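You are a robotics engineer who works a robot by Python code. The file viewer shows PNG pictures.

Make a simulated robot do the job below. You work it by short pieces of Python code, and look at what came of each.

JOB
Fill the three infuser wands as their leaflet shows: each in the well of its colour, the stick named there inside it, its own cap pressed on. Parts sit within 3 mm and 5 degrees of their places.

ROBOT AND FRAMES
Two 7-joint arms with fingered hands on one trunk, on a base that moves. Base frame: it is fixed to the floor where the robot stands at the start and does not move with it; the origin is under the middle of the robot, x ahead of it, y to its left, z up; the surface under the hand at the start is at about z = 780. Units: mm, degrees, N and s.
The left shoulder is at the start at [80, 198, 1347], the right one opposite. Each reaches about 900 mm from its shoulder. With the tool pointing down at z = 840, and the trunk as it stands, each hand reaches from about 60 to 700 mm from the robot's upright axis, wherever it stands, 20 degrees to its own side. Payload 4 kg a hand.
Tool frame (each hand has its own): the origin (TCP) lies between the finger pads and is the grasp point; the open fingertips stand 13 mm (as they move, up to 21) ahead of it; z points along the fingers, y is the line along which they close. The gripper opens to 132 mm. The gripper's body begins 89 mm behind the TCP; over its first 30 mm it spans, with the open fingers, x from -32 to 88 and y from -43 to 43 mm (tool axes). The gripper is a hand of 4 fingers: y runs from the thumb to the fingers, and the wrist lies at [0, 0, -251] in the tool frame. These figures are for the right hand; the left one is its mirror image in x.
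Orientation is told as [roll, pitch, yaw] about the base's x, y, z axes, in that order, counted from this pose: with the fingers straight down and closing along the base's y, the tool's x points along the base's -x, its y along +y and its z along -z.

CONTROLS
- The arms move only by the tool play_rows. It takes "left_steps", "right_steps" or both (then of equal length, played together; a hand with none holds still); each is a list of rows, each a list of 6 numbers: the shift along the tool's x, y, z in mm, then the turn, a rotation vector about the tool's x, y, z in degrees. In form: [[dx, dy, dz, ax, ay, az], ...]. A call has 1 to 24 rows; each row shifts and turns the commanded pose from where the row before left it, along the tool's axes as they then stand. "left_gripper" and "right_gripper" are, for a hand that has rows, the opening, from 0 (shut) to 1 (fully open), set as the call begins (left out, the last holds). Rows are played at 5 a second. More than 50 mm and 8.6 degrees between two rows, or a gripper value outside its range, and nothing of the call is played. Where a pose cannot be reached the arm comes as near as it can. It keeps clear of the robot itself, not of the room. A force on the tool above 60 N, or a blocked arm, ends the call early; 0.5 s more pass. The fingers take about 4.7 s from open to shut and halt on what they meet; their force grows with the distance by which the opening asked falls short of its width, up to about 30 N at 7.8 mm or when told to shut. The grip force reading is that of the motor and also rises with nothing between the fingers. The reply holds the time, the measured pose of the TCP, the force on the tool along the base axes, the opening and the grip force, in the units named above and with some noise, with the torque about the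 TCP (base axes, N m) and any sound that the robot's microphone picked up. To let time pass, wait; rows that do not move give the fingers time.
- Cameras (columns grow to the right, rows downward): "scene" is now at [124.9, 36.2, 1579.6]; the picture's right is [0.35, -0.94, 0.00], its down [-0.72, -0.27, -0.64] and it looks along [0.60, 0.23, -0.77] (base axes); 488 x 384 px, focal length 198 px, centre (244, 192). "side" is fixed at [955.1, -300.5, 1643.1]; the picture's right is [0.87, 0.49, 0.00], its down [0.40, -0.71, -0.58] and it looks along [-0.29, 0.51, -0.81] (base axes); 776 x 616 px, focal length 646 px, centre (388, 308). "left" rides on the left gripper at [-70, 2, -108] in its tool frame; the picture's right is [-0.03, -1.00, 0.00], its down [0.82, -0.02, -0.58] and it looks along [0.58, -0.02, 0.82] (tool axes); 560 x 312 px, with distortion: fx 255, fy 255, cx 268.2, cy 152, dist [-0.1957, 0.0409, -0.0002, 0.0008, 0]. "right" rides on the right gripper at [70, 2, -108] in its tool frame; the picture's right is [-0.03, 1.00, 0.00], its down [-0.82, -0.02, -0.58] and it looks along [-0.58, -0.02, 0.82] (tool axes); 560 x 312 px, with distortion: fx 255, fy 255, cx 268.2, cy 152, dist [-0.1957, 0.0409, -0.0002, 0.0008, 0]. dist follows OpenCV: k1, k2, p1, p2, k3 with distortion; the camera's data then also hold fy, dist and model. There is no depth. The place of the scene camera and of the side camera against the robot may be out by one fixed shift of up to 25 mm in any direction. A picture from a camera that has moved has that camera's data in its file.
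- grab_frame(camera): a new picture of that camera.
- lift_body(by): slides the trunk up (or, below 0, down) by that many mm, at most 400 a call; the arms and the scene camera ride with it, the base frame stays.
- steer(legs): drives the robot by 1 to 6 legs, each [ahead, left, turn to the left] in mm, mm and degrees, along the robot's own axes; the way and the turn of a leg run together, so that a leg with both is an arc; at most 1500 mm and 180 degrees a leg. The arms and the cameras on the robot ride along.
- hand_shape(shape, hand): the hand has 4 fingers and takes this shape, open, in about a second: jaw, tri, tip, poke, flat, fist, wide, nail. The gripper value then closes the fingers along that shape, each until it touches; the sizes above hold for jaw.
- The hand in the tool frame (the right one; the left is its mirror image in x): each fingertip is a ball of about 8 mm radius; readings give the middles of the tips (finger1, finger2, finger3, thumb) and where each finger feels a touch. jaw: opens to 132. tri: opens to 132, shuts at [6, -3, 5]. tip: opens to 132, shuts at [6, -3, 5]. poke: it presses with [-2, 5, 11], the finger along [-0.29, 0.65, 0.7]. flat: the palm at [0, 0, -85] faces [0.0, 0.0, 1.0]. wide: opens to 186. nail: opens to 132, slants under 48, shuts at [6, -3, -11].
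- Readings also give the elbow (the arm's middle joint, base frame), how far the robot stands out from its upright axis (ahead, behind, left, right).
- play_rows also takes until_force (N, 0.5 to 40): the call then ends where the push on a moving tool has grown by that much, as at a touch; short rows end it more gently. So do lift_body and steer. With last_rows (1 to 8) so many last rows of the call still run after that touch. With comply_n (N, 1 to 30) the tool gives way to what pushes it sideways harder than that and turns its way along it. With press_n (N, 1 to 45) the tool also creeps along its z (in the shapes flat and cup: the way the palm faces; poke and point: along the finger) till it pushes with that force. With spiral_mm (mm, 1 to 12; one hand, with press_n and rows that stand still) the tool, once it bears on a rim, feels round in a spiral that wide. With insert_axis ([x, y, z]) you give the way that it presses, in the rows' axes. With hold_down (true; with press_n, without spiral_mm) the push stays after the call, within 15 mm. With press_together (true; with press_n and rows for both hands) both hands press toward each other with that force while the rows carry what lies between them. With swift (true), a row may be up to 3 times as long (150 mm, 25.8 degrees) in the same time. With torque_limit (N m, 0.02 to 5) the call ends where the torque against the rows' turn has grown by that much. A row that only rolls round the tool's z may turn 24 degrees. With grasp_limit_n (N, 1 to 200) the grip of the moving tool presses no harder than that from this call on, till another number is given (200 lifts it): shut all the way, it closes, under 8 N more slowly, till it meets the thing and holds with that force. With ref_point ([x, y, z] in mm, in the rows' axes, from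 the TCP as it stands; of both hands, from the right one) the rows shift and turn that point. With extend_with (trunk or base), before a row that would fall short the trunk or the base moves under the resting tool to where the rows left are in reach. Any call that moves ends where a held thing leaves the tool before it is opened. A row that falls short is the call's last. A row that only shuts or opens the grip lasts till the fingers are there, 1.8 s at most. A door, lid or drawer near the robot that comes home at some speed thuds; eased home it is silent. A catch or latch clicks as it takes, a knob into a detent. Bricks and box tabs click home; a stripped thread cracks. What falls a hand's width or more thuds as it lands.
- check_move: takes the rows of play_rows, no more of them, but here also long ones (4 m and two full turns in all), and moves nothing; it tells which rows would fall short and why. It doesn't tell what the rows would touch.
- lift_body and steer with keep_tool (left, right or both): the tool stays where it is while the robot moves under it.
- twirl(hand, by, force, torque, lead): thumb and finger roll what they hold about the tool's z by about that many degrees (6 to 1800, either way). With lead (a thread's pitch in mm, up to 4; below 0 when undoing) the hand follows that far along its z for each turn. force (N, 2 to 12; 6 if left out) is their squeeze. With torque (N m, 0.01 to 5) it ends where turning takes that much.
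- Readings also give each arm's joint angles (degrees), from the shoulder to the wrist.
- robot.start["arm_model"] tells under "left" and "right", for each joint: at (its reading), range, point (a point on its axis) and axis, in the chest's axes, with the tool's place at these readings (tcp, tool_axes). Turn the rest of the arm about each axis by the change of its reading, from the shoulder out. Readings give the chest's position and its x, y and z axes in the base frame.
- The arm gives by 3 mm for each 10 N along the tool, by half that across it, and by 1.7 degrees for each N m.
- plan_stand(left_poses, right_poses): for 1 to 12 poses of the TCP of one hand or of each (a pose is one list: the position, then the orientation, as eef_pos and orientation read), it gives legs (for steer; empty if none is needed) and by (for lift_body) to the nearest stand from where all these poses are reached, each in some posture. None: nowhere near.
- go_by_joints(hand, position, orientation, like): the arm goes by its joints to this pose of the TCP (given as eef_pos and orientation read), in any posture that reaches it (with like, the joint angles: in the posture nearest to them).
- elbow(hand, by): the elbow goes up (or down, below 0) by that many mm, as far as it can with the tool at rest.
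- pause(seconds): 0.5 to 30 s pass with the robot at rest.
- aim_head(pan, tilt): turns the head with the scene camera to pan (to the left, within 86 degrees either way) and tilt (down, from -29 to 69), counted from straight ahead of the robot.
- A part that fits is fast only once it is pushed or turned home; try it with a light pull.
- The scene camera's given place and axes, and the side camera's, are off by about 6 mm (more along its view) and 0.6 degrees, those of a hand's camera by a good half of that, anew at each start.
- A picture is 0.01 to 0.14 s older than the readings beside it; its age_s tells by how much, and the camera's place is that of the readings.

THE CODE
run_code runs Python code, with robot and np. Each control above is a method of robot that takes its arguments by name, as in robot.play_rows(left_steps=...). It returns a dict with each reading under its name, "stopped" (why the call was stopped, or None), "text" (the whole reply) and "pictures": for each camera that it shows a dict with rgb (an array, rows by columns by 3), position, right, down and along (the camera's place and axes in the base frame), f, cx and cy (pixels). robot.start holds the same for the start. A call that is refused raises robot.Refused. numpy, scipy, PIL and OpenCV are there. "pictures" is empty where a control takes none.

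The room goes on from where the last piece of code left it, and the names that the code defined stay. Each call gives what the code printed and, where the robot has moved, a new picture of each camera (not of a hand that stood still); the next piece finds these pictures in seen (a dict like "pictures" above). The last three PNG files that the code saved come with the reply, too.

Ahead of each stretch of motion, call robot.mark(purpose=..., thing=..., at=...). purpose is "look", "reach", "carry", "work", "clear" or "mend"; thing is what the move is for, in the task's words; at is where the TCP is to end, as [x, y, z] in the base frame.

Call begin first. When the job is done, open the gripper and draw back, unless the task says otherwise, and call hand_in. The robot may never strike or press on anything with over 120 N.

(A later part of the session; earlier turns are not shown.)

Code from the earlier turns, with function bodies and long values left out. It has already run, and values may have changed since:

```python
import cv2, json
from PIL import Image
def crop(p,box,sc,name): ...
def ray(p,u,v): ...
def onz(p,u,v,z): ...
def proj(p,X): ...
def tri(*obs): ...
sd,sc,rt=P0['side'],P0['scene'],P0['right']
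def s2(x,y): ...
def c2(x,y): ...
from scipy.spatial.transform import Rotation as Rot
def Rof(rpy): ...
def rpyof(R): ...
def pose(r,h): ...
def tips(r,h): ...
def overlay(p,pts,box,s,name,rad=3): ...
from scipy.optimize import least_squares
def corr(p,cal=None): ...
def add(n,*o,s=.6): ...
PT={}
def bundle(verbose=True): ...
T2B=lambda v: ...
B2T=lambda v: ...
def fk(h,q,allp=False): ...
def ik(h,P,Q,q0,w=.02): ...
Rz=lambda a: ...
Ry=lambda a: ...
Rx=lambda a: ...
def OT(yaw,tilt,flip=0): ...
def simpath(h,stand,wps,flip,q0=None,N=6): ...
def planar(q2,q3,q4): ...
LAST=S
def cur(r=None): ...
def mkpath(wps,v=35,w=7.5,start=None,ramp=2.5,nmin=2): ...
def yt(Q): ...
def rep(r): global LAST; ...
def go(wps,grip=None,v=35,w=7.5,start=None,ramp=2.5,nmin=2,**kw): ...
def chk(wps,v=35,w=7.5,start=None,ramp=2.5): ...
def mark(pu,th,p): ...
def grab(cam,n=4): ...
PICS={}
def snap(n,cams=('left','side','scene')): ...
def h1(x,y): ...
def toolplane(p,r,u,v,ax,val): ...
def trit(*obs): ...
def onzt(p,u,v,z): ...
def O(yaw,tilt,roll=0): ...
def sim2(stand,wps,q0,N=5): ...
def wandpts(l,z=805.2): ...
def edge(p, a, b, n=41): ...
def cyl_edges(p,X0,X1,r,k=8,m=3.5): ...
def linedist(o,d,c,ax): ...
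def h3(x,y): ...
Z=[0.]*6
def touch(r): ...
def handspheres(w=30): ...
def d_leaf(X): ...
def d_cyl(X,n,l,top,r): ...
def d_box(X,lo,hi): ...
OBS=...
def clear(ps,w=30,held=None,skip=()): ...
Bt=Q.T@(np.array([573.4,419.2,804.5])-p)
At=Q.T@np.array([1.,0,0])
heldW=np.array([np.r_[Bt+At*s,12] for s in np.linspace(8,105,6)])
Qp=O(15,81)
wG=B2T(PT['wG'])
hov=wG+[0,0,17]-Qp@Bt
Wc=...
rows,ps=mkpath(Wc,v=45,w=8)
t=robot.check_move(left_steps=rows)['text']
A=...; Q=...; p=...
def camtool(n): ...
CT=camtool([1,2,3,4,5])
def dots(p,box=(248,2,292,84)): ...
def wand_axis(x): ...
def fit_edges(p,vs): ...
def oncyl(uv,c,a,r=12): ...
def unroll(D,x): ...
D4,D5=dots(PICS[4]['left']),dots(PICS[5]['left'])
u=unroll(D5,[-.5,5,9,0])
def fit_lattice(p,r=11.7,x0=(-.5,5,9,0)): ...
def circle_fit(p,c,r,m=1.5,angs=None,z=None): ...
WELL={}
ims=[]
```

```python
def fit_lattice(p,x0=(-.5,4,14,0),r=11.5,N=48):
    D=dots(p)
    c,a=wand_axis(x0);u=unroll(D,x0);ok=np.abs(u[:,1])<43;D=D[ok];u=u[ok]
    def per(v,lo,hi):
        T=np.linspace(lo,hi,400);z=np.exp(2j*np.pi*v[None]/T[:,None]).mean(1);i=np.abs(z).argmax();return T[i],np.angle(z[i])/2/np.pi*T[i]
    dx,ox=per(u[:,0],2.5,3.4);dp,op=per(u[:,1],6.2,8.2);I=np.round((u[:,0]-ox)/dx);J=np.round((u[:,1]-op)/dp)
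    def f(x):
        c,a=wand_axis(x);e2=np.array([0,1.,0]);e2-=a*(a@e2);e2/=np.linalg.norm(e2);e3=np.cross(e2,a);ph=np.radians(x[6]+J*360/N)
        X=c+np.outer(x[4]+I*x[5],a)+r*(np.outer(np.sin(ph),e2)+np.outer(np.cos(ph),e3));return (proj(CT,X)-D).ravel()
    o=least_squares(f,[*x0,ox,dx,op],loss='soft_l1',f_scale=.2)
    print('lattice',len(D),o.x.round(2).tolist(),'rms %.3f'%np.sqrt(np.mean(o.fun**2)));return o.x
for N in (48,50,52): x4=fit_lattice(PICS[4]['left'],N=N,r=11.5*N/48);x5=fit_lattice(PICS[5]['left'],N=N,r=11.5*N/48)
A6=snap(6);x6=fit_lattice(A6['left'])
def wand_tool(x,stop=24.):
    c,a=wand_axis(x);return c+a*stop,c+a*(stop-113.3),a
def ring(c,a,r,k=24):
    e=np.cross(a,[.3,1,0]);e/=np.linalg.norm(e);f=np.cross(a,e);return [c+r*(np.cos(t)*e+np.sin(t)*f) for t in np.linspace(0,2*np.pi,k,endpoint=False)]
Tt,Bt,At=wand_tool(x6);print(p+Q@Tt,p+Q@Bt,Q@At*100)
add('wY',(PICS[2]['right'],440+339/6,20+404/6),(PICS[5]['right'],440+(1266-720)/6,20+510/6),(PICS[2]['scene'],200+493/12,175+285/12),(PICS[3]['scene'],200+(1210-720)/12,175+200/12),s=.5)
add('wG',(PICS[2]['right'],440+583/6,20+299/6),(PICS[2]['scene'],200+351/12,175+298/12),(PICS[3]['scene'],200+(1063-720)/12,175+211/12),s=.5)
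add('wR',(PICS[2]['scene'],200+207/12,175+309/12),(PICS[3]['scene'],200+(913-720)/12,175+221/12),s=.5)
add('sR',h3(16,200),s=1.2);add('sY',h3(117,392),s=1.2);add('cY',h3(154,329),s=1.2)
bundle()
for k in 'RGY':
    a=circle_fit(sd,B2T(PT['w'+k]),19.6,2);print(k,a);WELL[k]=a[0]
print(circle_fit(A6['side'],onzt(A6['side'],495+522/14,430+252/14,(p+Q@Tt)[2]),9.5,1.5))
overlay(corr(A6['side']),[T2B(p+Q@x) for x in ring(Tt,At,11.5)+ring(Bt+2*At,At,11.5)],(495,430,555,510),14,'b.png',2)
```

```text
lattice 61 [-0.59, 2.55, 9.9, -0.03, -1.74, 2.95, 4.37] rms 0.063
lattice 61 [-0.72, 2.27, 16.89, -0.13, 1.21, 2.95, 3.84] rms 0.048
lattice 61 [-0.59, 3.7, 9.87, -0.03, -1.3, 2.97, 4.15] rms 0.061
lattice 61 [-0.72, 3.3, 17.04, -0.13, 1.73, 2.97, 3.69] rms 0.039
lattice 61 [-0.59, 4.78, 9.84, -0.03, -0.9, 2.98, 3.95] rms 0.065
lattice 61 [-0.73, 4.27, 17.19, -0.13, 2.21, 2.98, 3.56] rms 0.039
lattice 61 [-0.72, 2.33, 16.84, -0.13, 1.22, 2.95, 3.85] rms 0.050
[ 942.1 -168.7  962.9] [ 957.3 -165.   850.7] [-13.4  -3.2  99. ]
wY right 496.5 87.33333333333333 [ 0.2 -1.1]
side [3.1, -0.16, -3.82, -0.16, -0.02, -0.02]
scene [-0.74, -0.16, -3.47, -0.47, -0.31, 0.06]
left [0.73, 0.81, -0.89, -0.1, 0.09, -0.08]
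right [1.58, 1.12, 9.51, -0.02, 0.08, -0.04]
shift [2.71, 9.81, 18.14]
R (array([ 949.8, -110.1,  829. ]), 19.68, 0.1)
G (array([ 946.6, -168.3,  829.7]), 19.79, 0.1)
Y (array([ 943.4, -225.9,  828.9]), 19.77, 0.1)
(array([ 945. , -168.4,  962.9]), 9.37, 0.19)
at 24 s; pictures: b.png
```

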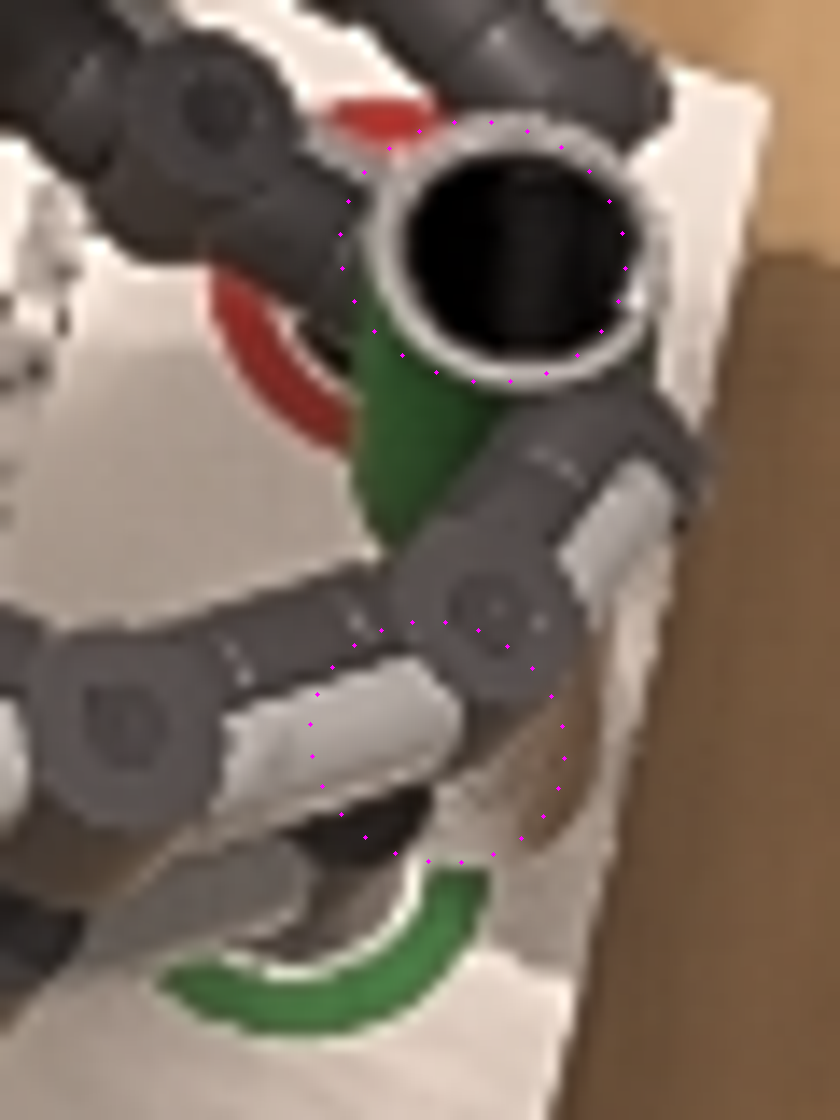

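```python
def upright(Q,At):
    a=Q@At;v=np.cross(a,[0,0,1.]);return Rot.from_rotvec(v/np.linalg.norm(v)*np.arcsin(np.linalg.norm(v))).as_matrix()@Q
for k in WELL: WELL[k][2]=829.3
Qn=upright(Q,At);dl=np.array([2.9,.3,0])
r=go([(WELL['G']+[0,0,5]-dl-Qn@Bt,Qn)],v=12,w=4.5,ramp=2);touch(r)
def wandcheck(n,well,x0=(-.5,3,16,0),stop=24):
    global Tt,Bt,At,p,Q,dl,A
    A=snap(n);x=fit_lattice(A['left'],x0);Tt,Bt,At=wand_tool(x,stop);p,Q=cur()
    top=p+Q@Tt;c=circle_fit(A['side'],top+dl,9.4,2.0);dl=c[0]-top
    print('top',top,c,'dl',dl,'bottom-well',p+Q@Bt+dl-WELL[well],'axis',Q@At*100)
    u,v=proj(corr(A['side']),T2B(WELL[well]));box=(int(u-22),int(v-58),int(u+38),int(v+22))
    overlay(corr(A['side']),[T2B(p+Q@x+dl) for x in ring(Tt,At,11.5)+ring(Bt+2*At,At,11.5)],box,12,'b.png',2)
wandcheck(7,'G')
```

```text
t 25.5 TCP [ 942.8 -170.1  922.9] yaw,tilt,roll [15.4 73.3  0.1] F [-0.6 -0.4 -0.3] w 19.9 gf 17.9 stop: None
['left_fingertips: [[-18.0, 15.9, 4.2], [18.9, 16.5, 3.3], [17.8, -16.5, 3.2], [-18.4, -15.8, 3.6]]', 'left_touch: [[-17.4, 10.8, 5.2], [17.8, 10.1, 3.1], [18.2, -10.7, 3.1], [-18.2, -10.6, 5.9]]']
lattice 61 [-0.73, 2.33, 16.92, -0.13, 1.25, 2.95, 3.88] rms 0.051
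top [ 944.6 -168.8  946.2] (array([ 946.1, -168. ,  946.2]), 9.31, 0.12) dl [1.5 0.9 0. ] bottom-well [-0.   0.3  3.6] axis [ -0.4   0.  100. ]
at 26 s; pictures: scene, left, side, b.png
```

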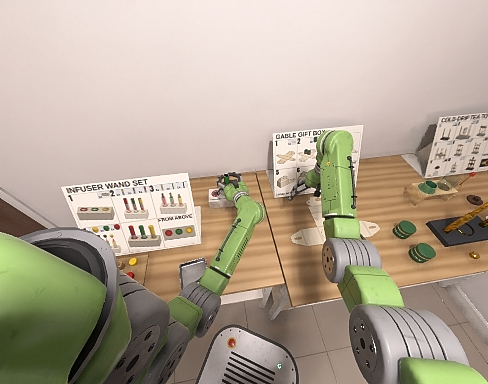

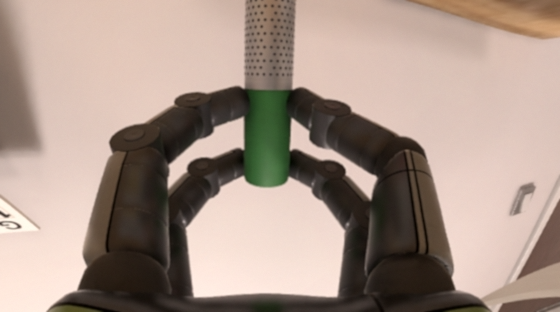

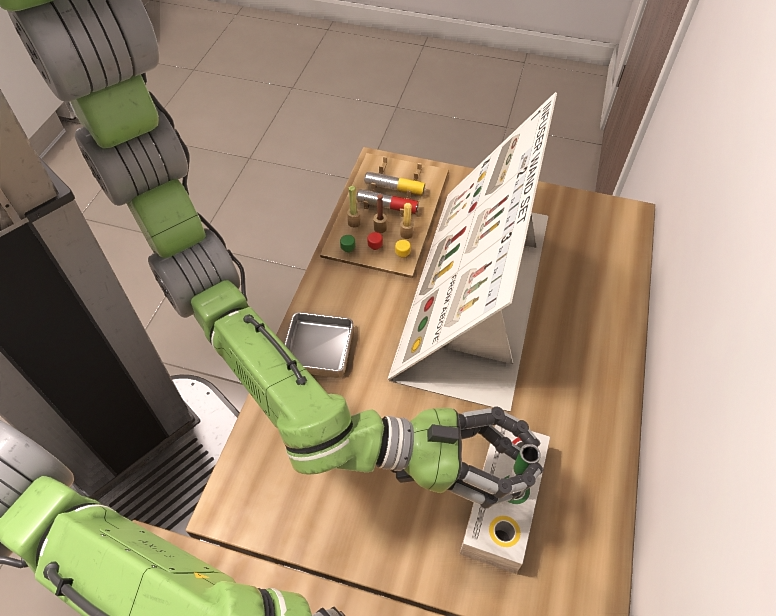

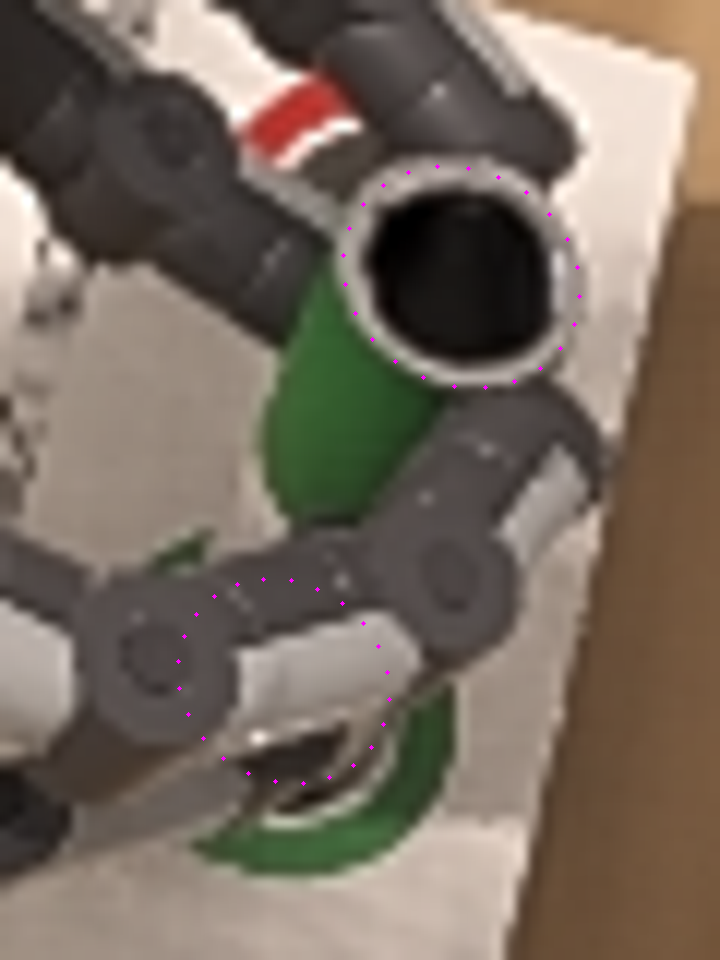

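```python
r=go([(p+[0,-.2,-50],Q)],v=6,ramp=1.5,until_force=5);touch(r);print(r['left_joint angles'],B2T(r['left_torque'])*100)
wandcheck(8,'G')
```

```text
t 28.2 TCP [ 942.3 -171.5  884.8] yaw,tilt,roll [15.2 73.2  0.1] F [-0.2  0.1  1.8] w 20.0 gf 18.9 stop: stopped in row 10 (left hand): the force on the tool changed by as much as was asked; the commanded pose now lies on the row's line, as far along as the tool got
['left_fingertips: [[-18.0, 15.9, 4.2], [18.9, 16.5, 3.3], [17.8, -16.5, 3.2], [-18.4, -15.8, 3.6]]', 'left_touch: [[-18.3, 10.5, 5.3], [17.8, 11.0, 3.2], [17.5, -10.5, 2.6], [-17.6, -10.9, 6.2]]']
[-6.9, -0.6, 17.8, 76.6, 95.7, 64.8, 145.4] [-2.   4.6  1. ]
lattice 52 [-0.88, 0.91, 18.57, -0.18, 1.14, 2.94, 3.65] rms 0.801
top [ 942.2 -170.6  908.5] (array([ 945.5, -170. ,  908.5]), 10.63, 0.35) dl [3.3 0.6 0. ] bottom-well [  2.3  -1.  -34. ] axis [ -3.   -0.7 100. ]
at 28 s; pictures: scene, left, side, b.png
```

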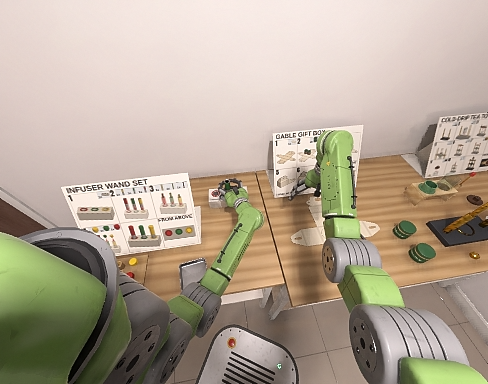

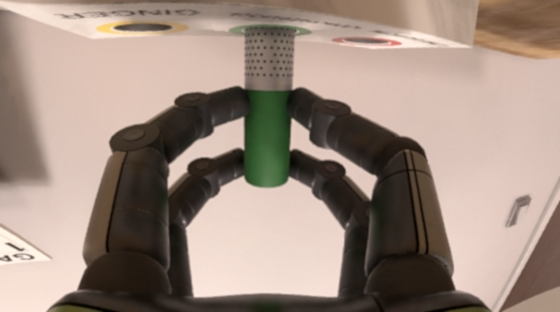

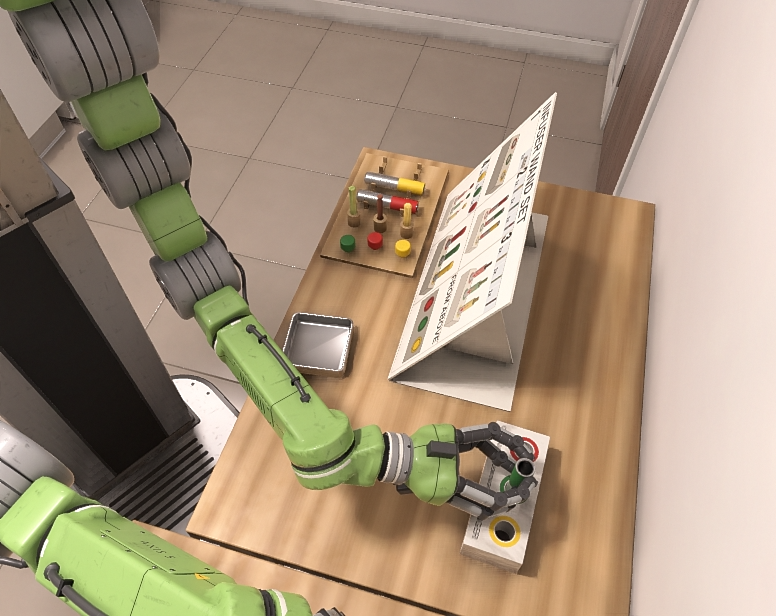

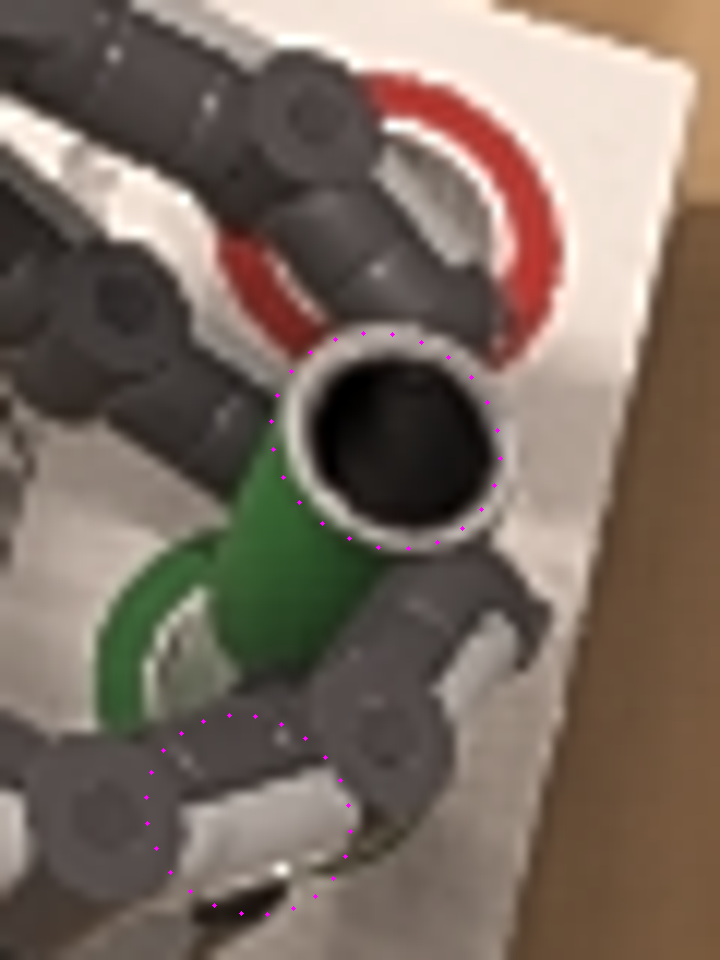

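```python
OBS['wandG']=lambda X:d_cyl(X,945,-169,909,12)
def safe_go(wps,grip=None,v=45,w=8,pre=0,wd=31,held=None,start=None,minclear=None,**kw):
    rows,ps=mkpath(wps,v=v,w=w,start=start);rows=[Z]*pre+rows;clear(ps,wd,held);assert len(rows)<=24,len(rows)
    t=robot.check_move(left_steps=rows)['text'].split('\n')[0];print(len(rows),t);assert t.startswith('every')
    if grip is not None: kw['left_gripper']=grip
    return rep(robot.play_rows(left_steps=rows,**kw))
Qg=O(0,-5,-10);Gg=np.array([662.5,369.1,804.5])-4.7*Qg[:,2];pre=Gg-35*Qg[:,2]
p,Q=cur()
Wb=[(p-35*Q[:,2],Q),((850,-178,915),O(14,52)),((785,-125,925),O(12,25)),((735,20,925),O(6,7)),((695,220,920),O(2,0)),((672,355,900),O(0,-4,-7)),(pre,Qg)]
rows,ps=mkpath(Wb,v=46,w=8.2);print(len(rows));clear(ps,31)
mark('clear','green infuser wand',p)
r=rep(robot.play_rows(left_steps=[Z],left_gripper=31/132))
mark('reach','yellow infuser wand',Gg)
r=safe_go(Wb,v=46,w=8.2);print(pre)
A=snap(9)
pts=np.vstack([tips(LAST,'left')]+wandpts(369.1,804.5)+wandpts(319.0,804.5))
overlay(corr(A['left']),pts,(0,0,560,312),2.8,'a.png')
print(circle_fit(A['side'],WELL['G']+[0,0,79],9.4,1.5))
```

```text
21
{'leaf': (28, 9), 'sG': (77, 18), 'sR': (44, 17), 'sY': (44, 17), 'tray': (111, 13), 'stand': (26, 0), 'table': (45, 21), 'wandG': (2, 0)}
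t 30.1 TCP [ 941.6 -169.2  881.9] yaw,tilt,roll [15.3 73.2  0.1] F [ 0.1 -0.3  0.5] w 31.2 gf 0.1 stop: None
{'leaf': (28, 9), 'sG': (77, 18), 'sR': (44, 17), 'sY': (44, 17), 'tray': (110, 13), 'stand': (23, 0), 'table': (42, 0), 'wandG': (3, 0)}
21 every row is in reach
t 34.7 TCP [665.3 375.2 844.8] yaw,tilt,roll [  0.1  -5.3 -10.1] F [ 0.1 -0.5 -0.3] w 31.3 gf 0.0 stop: None
[666.  376.  843.4]
(array([ 946.1, -169.1,  908.3]), 9.4, 0.18)
at 35 s; pictures: scene, left, side, a.png
```

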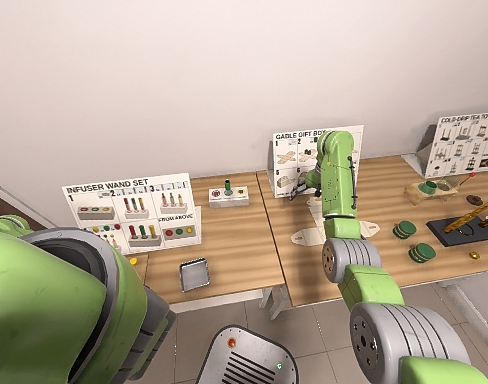

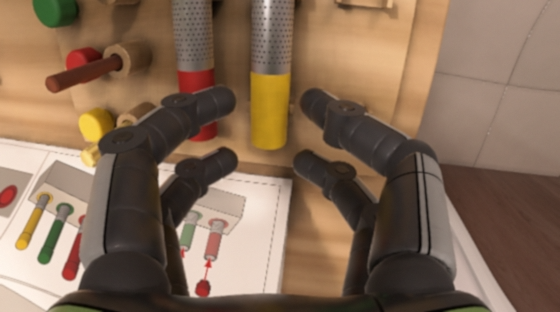

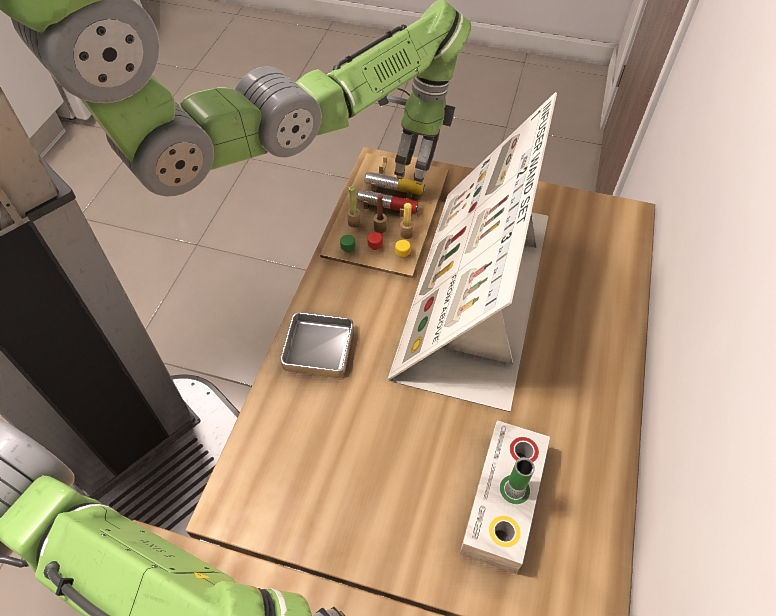

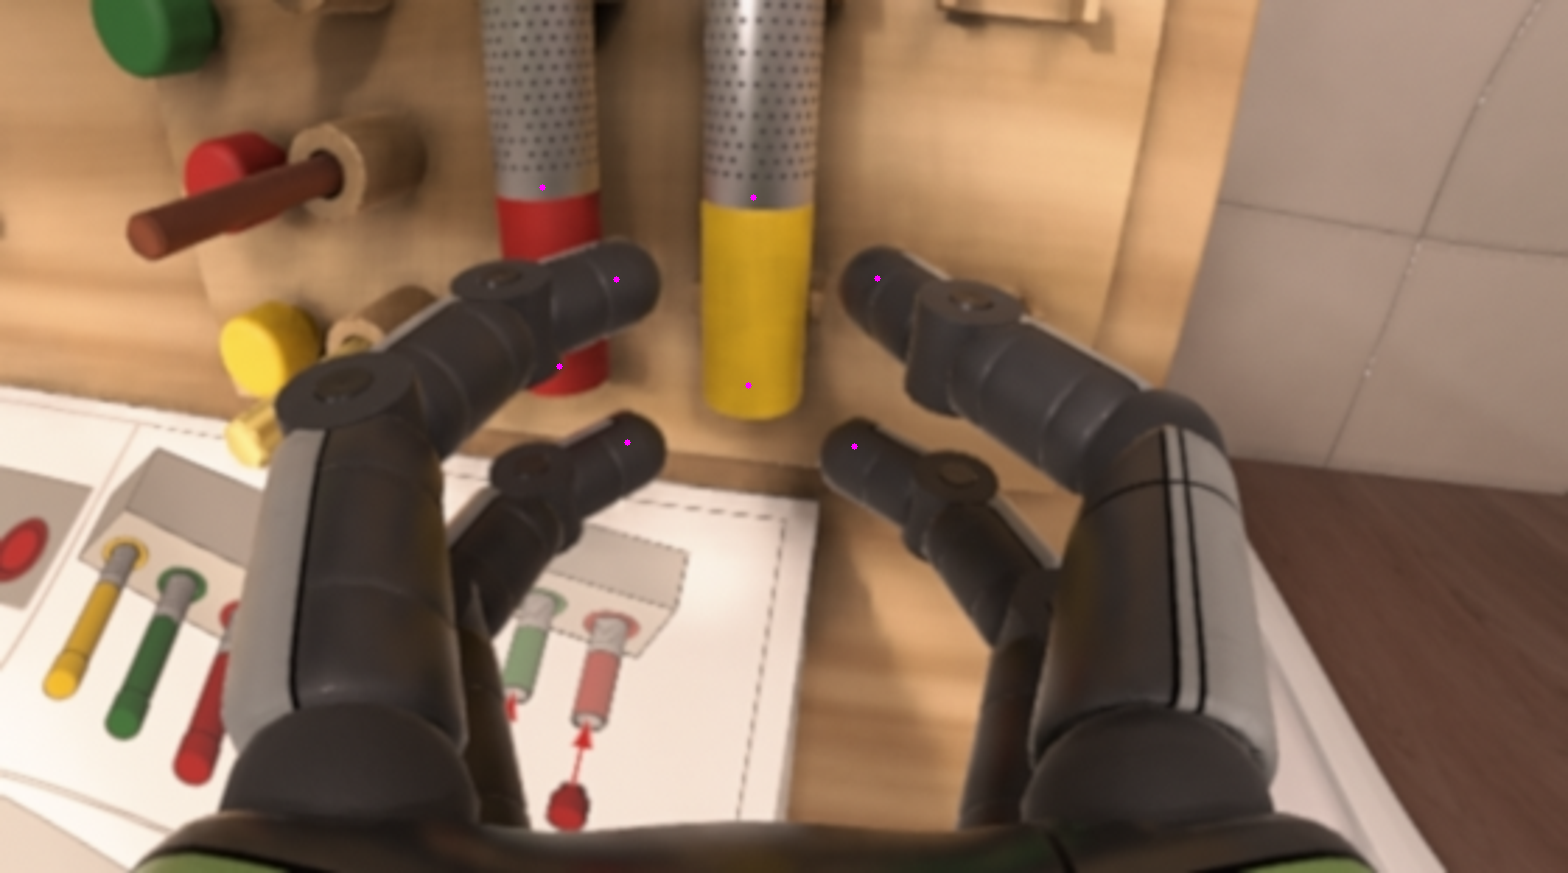

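```python
_d=dots
def dots(p,box=None):
    return _d(p,box or DB)
DB=(253,2,291,68)
x=fit_lattice(A['left'],(-.5,39,6,0));DB=(248,2,292,84)
p,Q=cur();print('by pose',Q.T@(Gg-p),'by picture',x[0]+.65,x[1]-2.6)
d=Q.T@(Gg-p);d[1]=(d[1]+x[0]+.65)/2;d[0]+=.5
r=go([(p+Q@d,Qg)],v=10,until_force=6)
if r['stopped'] is None:
    r=rep(robot.play_rows(left_steps=[Z,Z],left_gripper=0,grasp_limit_n=18)); touch(r)
A=snap(10);x=fit_lattice(A['left'],(-.5,3,6,0))
```

```text
lattice 54 [-1.89, 40.3, 5.38, 0.12, 0.96, 2.96, 5.02] rms 0.092
by pose [ 0.9 -1.  36.1] by picture -1.2419673572213887 37.70243904925674
t 36.7 TCP [664.3 371.5 810.6] yaw,tilt,roll [  0.2  -4.9 -10. ] F [-0.1 -0.3  0.6] w 31.3 gf 0.2 stop: None
t 38.0 TCP [664.2 371.3 810.7] yaw,tilt,roll [  0.   -4.9 -10. ] F [-0.  -1.   0.8] w 21.5 gf 17.9 stop: None
['left_fingertips: [[-18.0, 15.7, 4.9], [18.0, 17.1, 3.6], [18.2, -17.3, 3.5], [-17.8, -15.5, 4.2]]', 'left_touch: [[-18.4, 11.7, 5.5], [18.3, 12.2, 5.1], [17.7, -12.1, 3.9], [-18.2, -12.1, 5.9]]']
lattice 66 [-0.58, 3.61, 5.66, 0.03, 0.88, 2.95, 0.3] rms 0.062
at 38 s; pictures: scene, left, side
```

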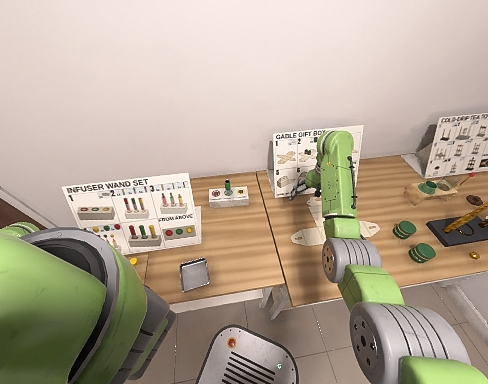

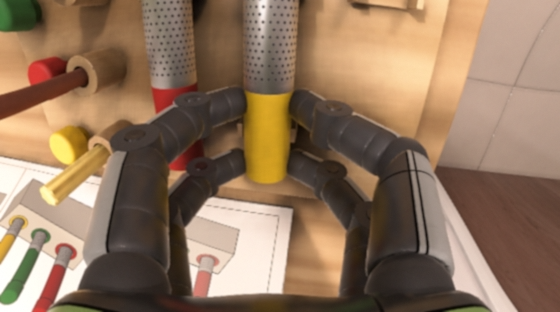

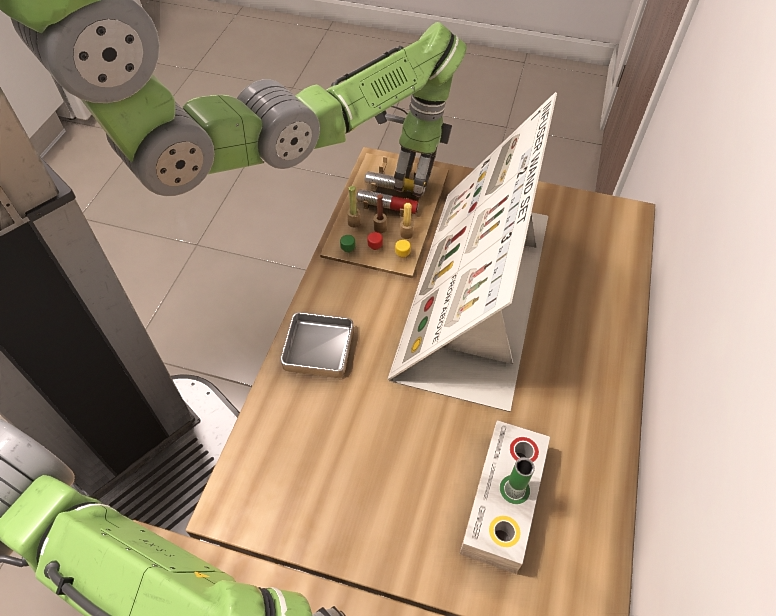

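```python
p,Q=cur();Tt,Bt,At=wand_tool([-.6,3.4,11,0],23.5);Qp=O(15,79);dl=np.array([2.5,.5,0])
heldW=np.array([np.r_[Bt+At*s,12] for s in np.linspace(8,105,6)])
hov=WELL['Y']+[0,0,16]-dl-Qp@Bt
Wc=[(p+[1,3,35],Q),((667,355,905),O(0,-4,-4)),((700,210,930),O(2,0)),((738,20,935),O(6,7)),((790,-160,940),O(12,28)),((877,-228,945),O(15,57)),(hov,Qp)]
mark('carry','yellow infuser wand into the yellow well',hov-[0,0,51])
r=safe_go(Wc,wd=22,held=heldW,v=46);touch(r);print(hov,r['left_joint angles'])
wandcheck(11,'Y',(-.5,3,11,0),23.5)
```

```text
{'leaf': (35, 13), 'sG': (24, 5), 'sR': (32, 5), 'sY': (48, 5), 'tray': (80, 13), 'stand': (9, 23), 'table': (7, 0), 'wandG': (23, 23)}
23 every row is in reach
t 43.0 TCP [ 934.9 -229.3  933.2] yaw,tilt,roll [15.  78.8 -0. ] F [-0.5 -0.6  0.5] w 21.4 gf 17.6 stop: None
['left_fingertips: [[-18.0, 15.7, 4.9], [17.7, 15.8, 4.4], [18.2, -17.3, 3.5], [-17.8, -15.5, 4.2]]', 'left_touch: [[-18.2, 11.0, 4.9], [17.0, 12.1, 4.8], [17.7, -12.7, 3.6], [-18.8, -11.9, 5.3]]']
[ 937.8 -227.8  935.7] [-14.5, 2.7, 21.4, 72.2, 86.0, 72.3, 146.5]
lattice 58 [-0.68, 4.0, 6.39, -0.02, -1.79, 2.96, 0.36] rms 0.055
top [ 940.4 -227.1  955.8] (array([ 943.4, -226.1,  955.8]), 9.25, 0.12) dl [2.9 1.  0. ] bottom-well [-9.2 -2.8 13.6] axis [ 8.1  2.2 99.6]
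at 43 s; pictures: scene, left, side, b.png
```

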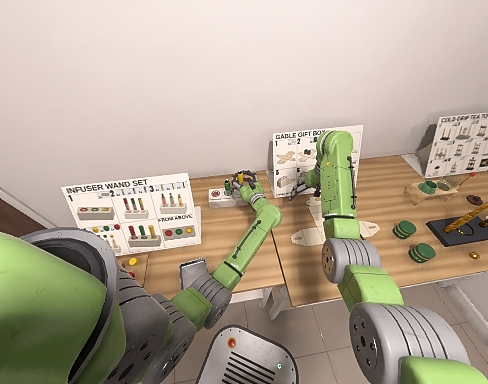

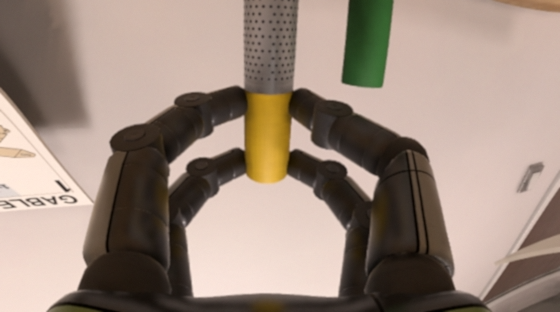

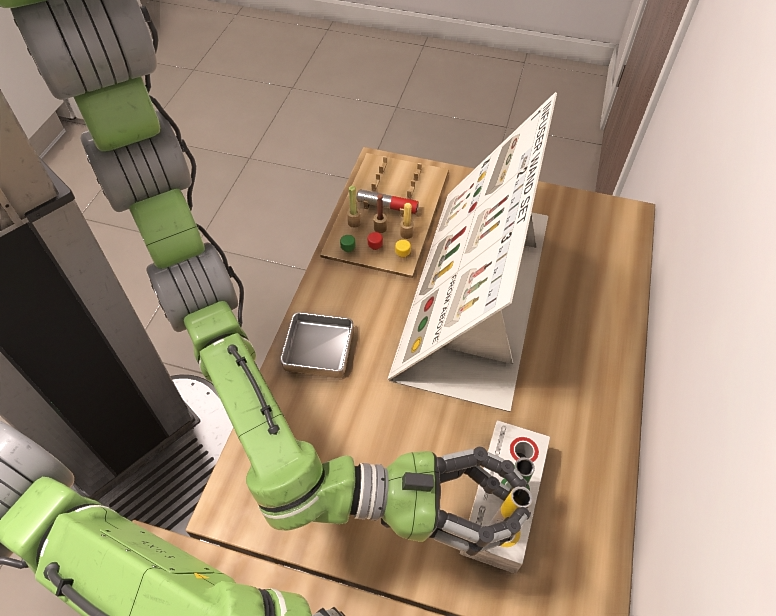

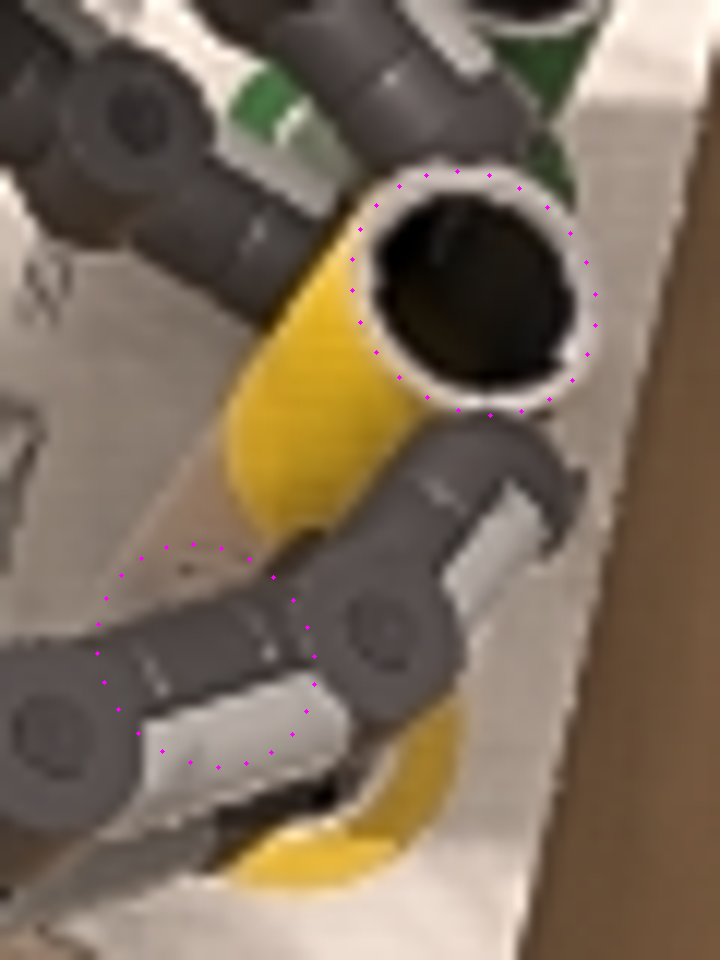

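```python
def wand_tool(x,stop=24.):
    x=np.array(x[:4],float);x[2]-=.4;c,a=wand_axis(x);return c+a*stop,c+a*(stop-113.3),a
Tt,Bt,At=wand_tool(fit_lattice(A['left'],(-.5,4,6,0)),23.5)
Qn=upright(Q,At);t1=WELL['Y']+[0,0,4]-dl-Qn@Bt
chk([(t1,Qn),(t1-[0,0,42],Qn)])
r=go([(t1,Qn)],v=12,w=4.5,ramp=2)
wandcheck(12,'Y',(-.5,4,6,0),23.5)
e=p+Q@Bt+dl-WELL['Y']
if np.hypot(*e[:2])<2:
    r=go([(p-[e[0],e[1],4],Q),(p-[e[0],e[1],e[2]+37.5],Q)],v=6,ramp=1.5,until_force=5);touch(r);print(r['left_joint angles'])
```

```text
lattice 61 [-0.65, 3.98, 6.32, -0.03, 1.12, 2.96, 0.17] rms 0.058
4 rows
every row is in reach
left fingertips at the last pose, as now bent (base frame): [[976.0, -18.0, 863.0], [978.0, -17.0, 899.0], [963.0, 12.0, 899.0], [960.0, 9.0, 863.0]]
t 44.1 TCP [ 939.3 -229.5  922.9] yaw,tilt,roll [15.  84.7  0.3] F [ 0.1  0.1 -1.1] w 21.4 gf 17.8 stop: None
lattice 61 [-0.65, 4.06, 6.27, -0.03, 1.15, 2.96, 0.17] rms 0.055
top [ 942.8 -228.   946. ] (array([ 944.3, -226.2,  946. ]), 9.5, 0.15) dl [1.5 1.8 0. ] bottom-well [1.9 0.5 3.4] axis [ -0.9  -0.7 100. ]
t 46.1 TCP [ 936.5 -229.7  884. ] yaw,tilt,roll [15.1 84.7  0.3] F [0.3 0.3 1.6] w 21.4 gf 17.4 stop: None
['left_fingertips: [[-18.0, 15.7, 4.9], [17.7, 15.8, 4.4], [18.2, -17.3, 3.5], [-17.8, -15.5, 4.2]]', 'left_touch: [[-17.7, 10.7, 4.8], [18.0, 11.8, 4.9], [17.8, -12.2, 3.7], [-17.4, -12.2, 6.1]]']
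[-14.9, 8.6, 12.0, 62.3, 72.5, 69.7, 165.8]
at 46 s; pictures: scene, left, side, b.png
```

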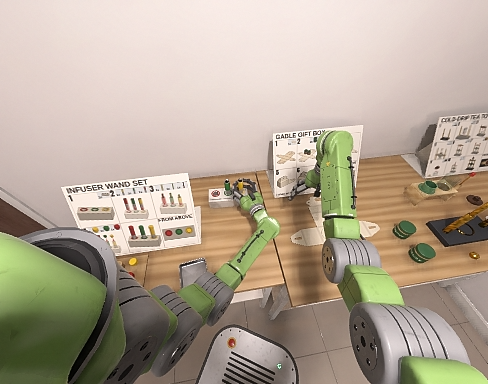

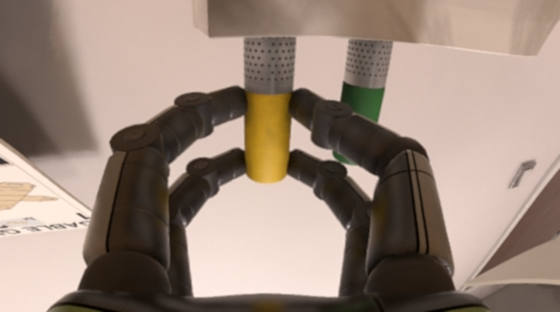

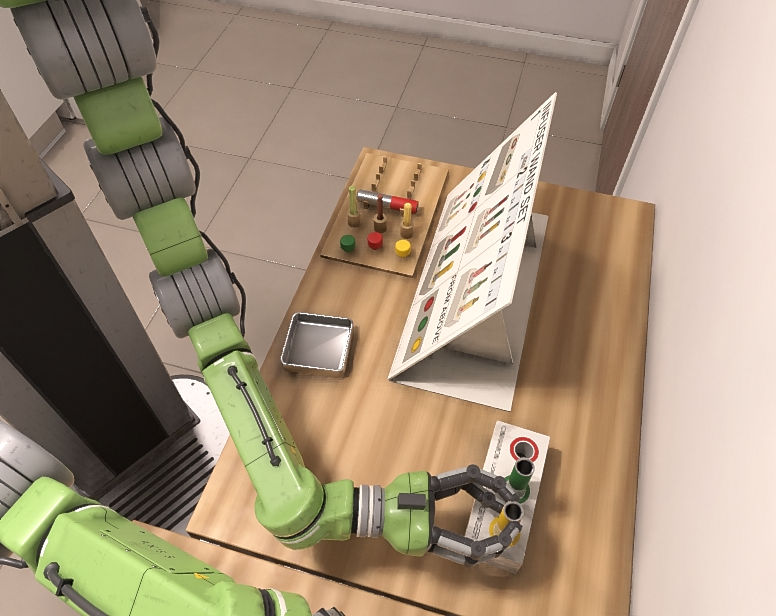

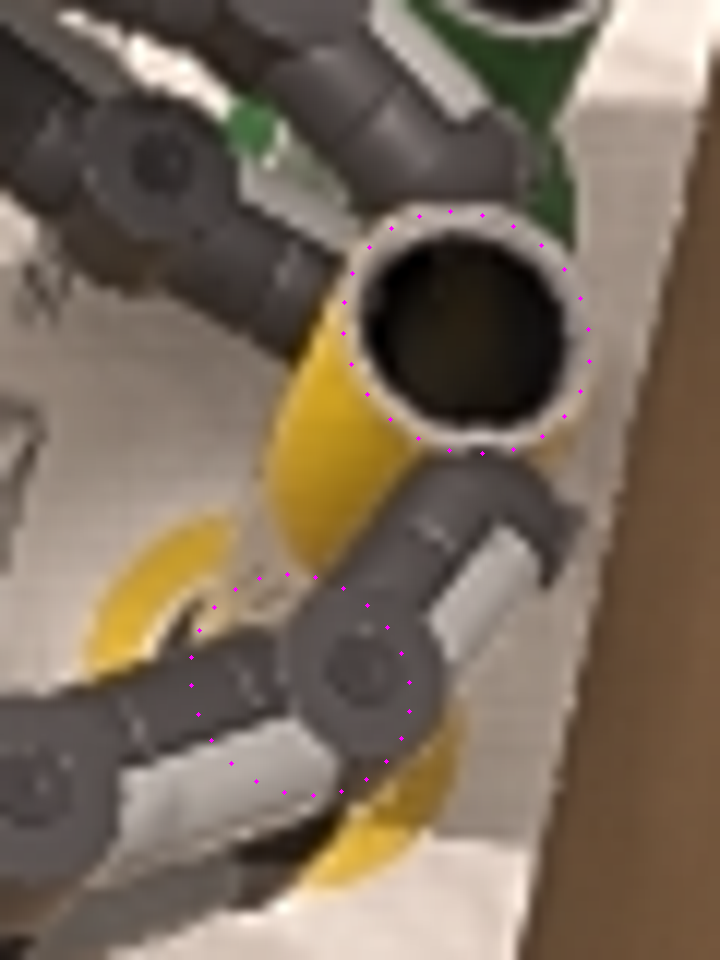

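```python
OBS['wandY']=lambda X:d_cyl(X,941,-228,909,12)
Qg=O(0,-5,-15);Gg=np.array([662.5,319.5,804.5])-4.7*Qg[:,2];pre=Gg-45*Qg[:,2]
clear([(Gg-s*Qg[:,2],Qg) for s in range(0,50,5)],30.5)
mark('clear','yellow infuser wand',cur()[0])
r=rep(robot.play_rows(left_steps=[Z],left_gripper=30.5/132))
p,Q=cur()
Wb=[(p-35*Q[:,2],Q),((845,-235,915),O(14,54)),((783,-150,925),O(12,26)),((735,20,925),O(6,7)),((695,200,922),O(2,0,-4)),((672,330,905),O(0,-4,-12)),(pre,Qg)]
mark('reach','red infuser wand',Gg)
r=safe_go(Wb,v=46,w=8.2);print(pre)
A=snap(13)
pts=np.vstack([tips(LAST,'left')]+wandpts(319.0,804.5))
overlay(corr(A['left']),pts,(0,0,560,312),2.8,'a.png')
for k in 'GY': print(circle_fit(A['side'],WELL[k]+[0,0,79],9.4,1.5))
DB=(254,2,290,60);x=fit_lattice(A['left'],(-.5,49,6,0));DB=(248,2,292,84)
p,Q=cur();print('by pose',Q.T@(Gg-p),'by picture',x[0]+.65,x[1]-3.3)
```

```text
{'leaf': (45, 0), 'sG': (51, 0), 'sR': (11, 0), 'sY': (5, 0), 'tray': (227, 0), 'stand': (413, 0), 'table': (9, 0), 'wandG': (502, 0), 'wandY': (552, 0)}
t 47.4 TCP [ 936.3 -229.6  883.5] yaw,tilt,roll [15.2 84.7  0.4] F [-0.1 -0.4  0. ] w 29.6 gf 0.1 stop: None
{'leaf': (30, 11), 'sG': (60, 22), 'sR': (24, 22), 'sY': (20, 22), 'tray': (110, 14), 'stand': (25, 0), 'table': (16, 0), 'wandG': (17, 0), 'wandY': (3, 0)}
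22 every row is in reach
t 52.3 TCP [669.6 335.3 850.9] yaw,tilt,roll [ -0.4  -5.4 -15.2] F [ 0.2  1.1 -0.4] w 30.1 gf 0.0 stop: None
[666.8 332.3 852.3]
(array([ 946.2, -169.1,  908.3]), 9.38, 0.15)
(array([ 943.1, -226.6,  908.3]), 9.43, 0.14)
lattice 46 [1.55, 48.57, 5.3, -0.37, -0.22, 2.97, -15.88] rms 0.171
by pose [-2.4  3.1 44.7] by picture 2.1972803338081643 45.27406758775851
at 52 s; pictures: scene, left, side, a.png
```

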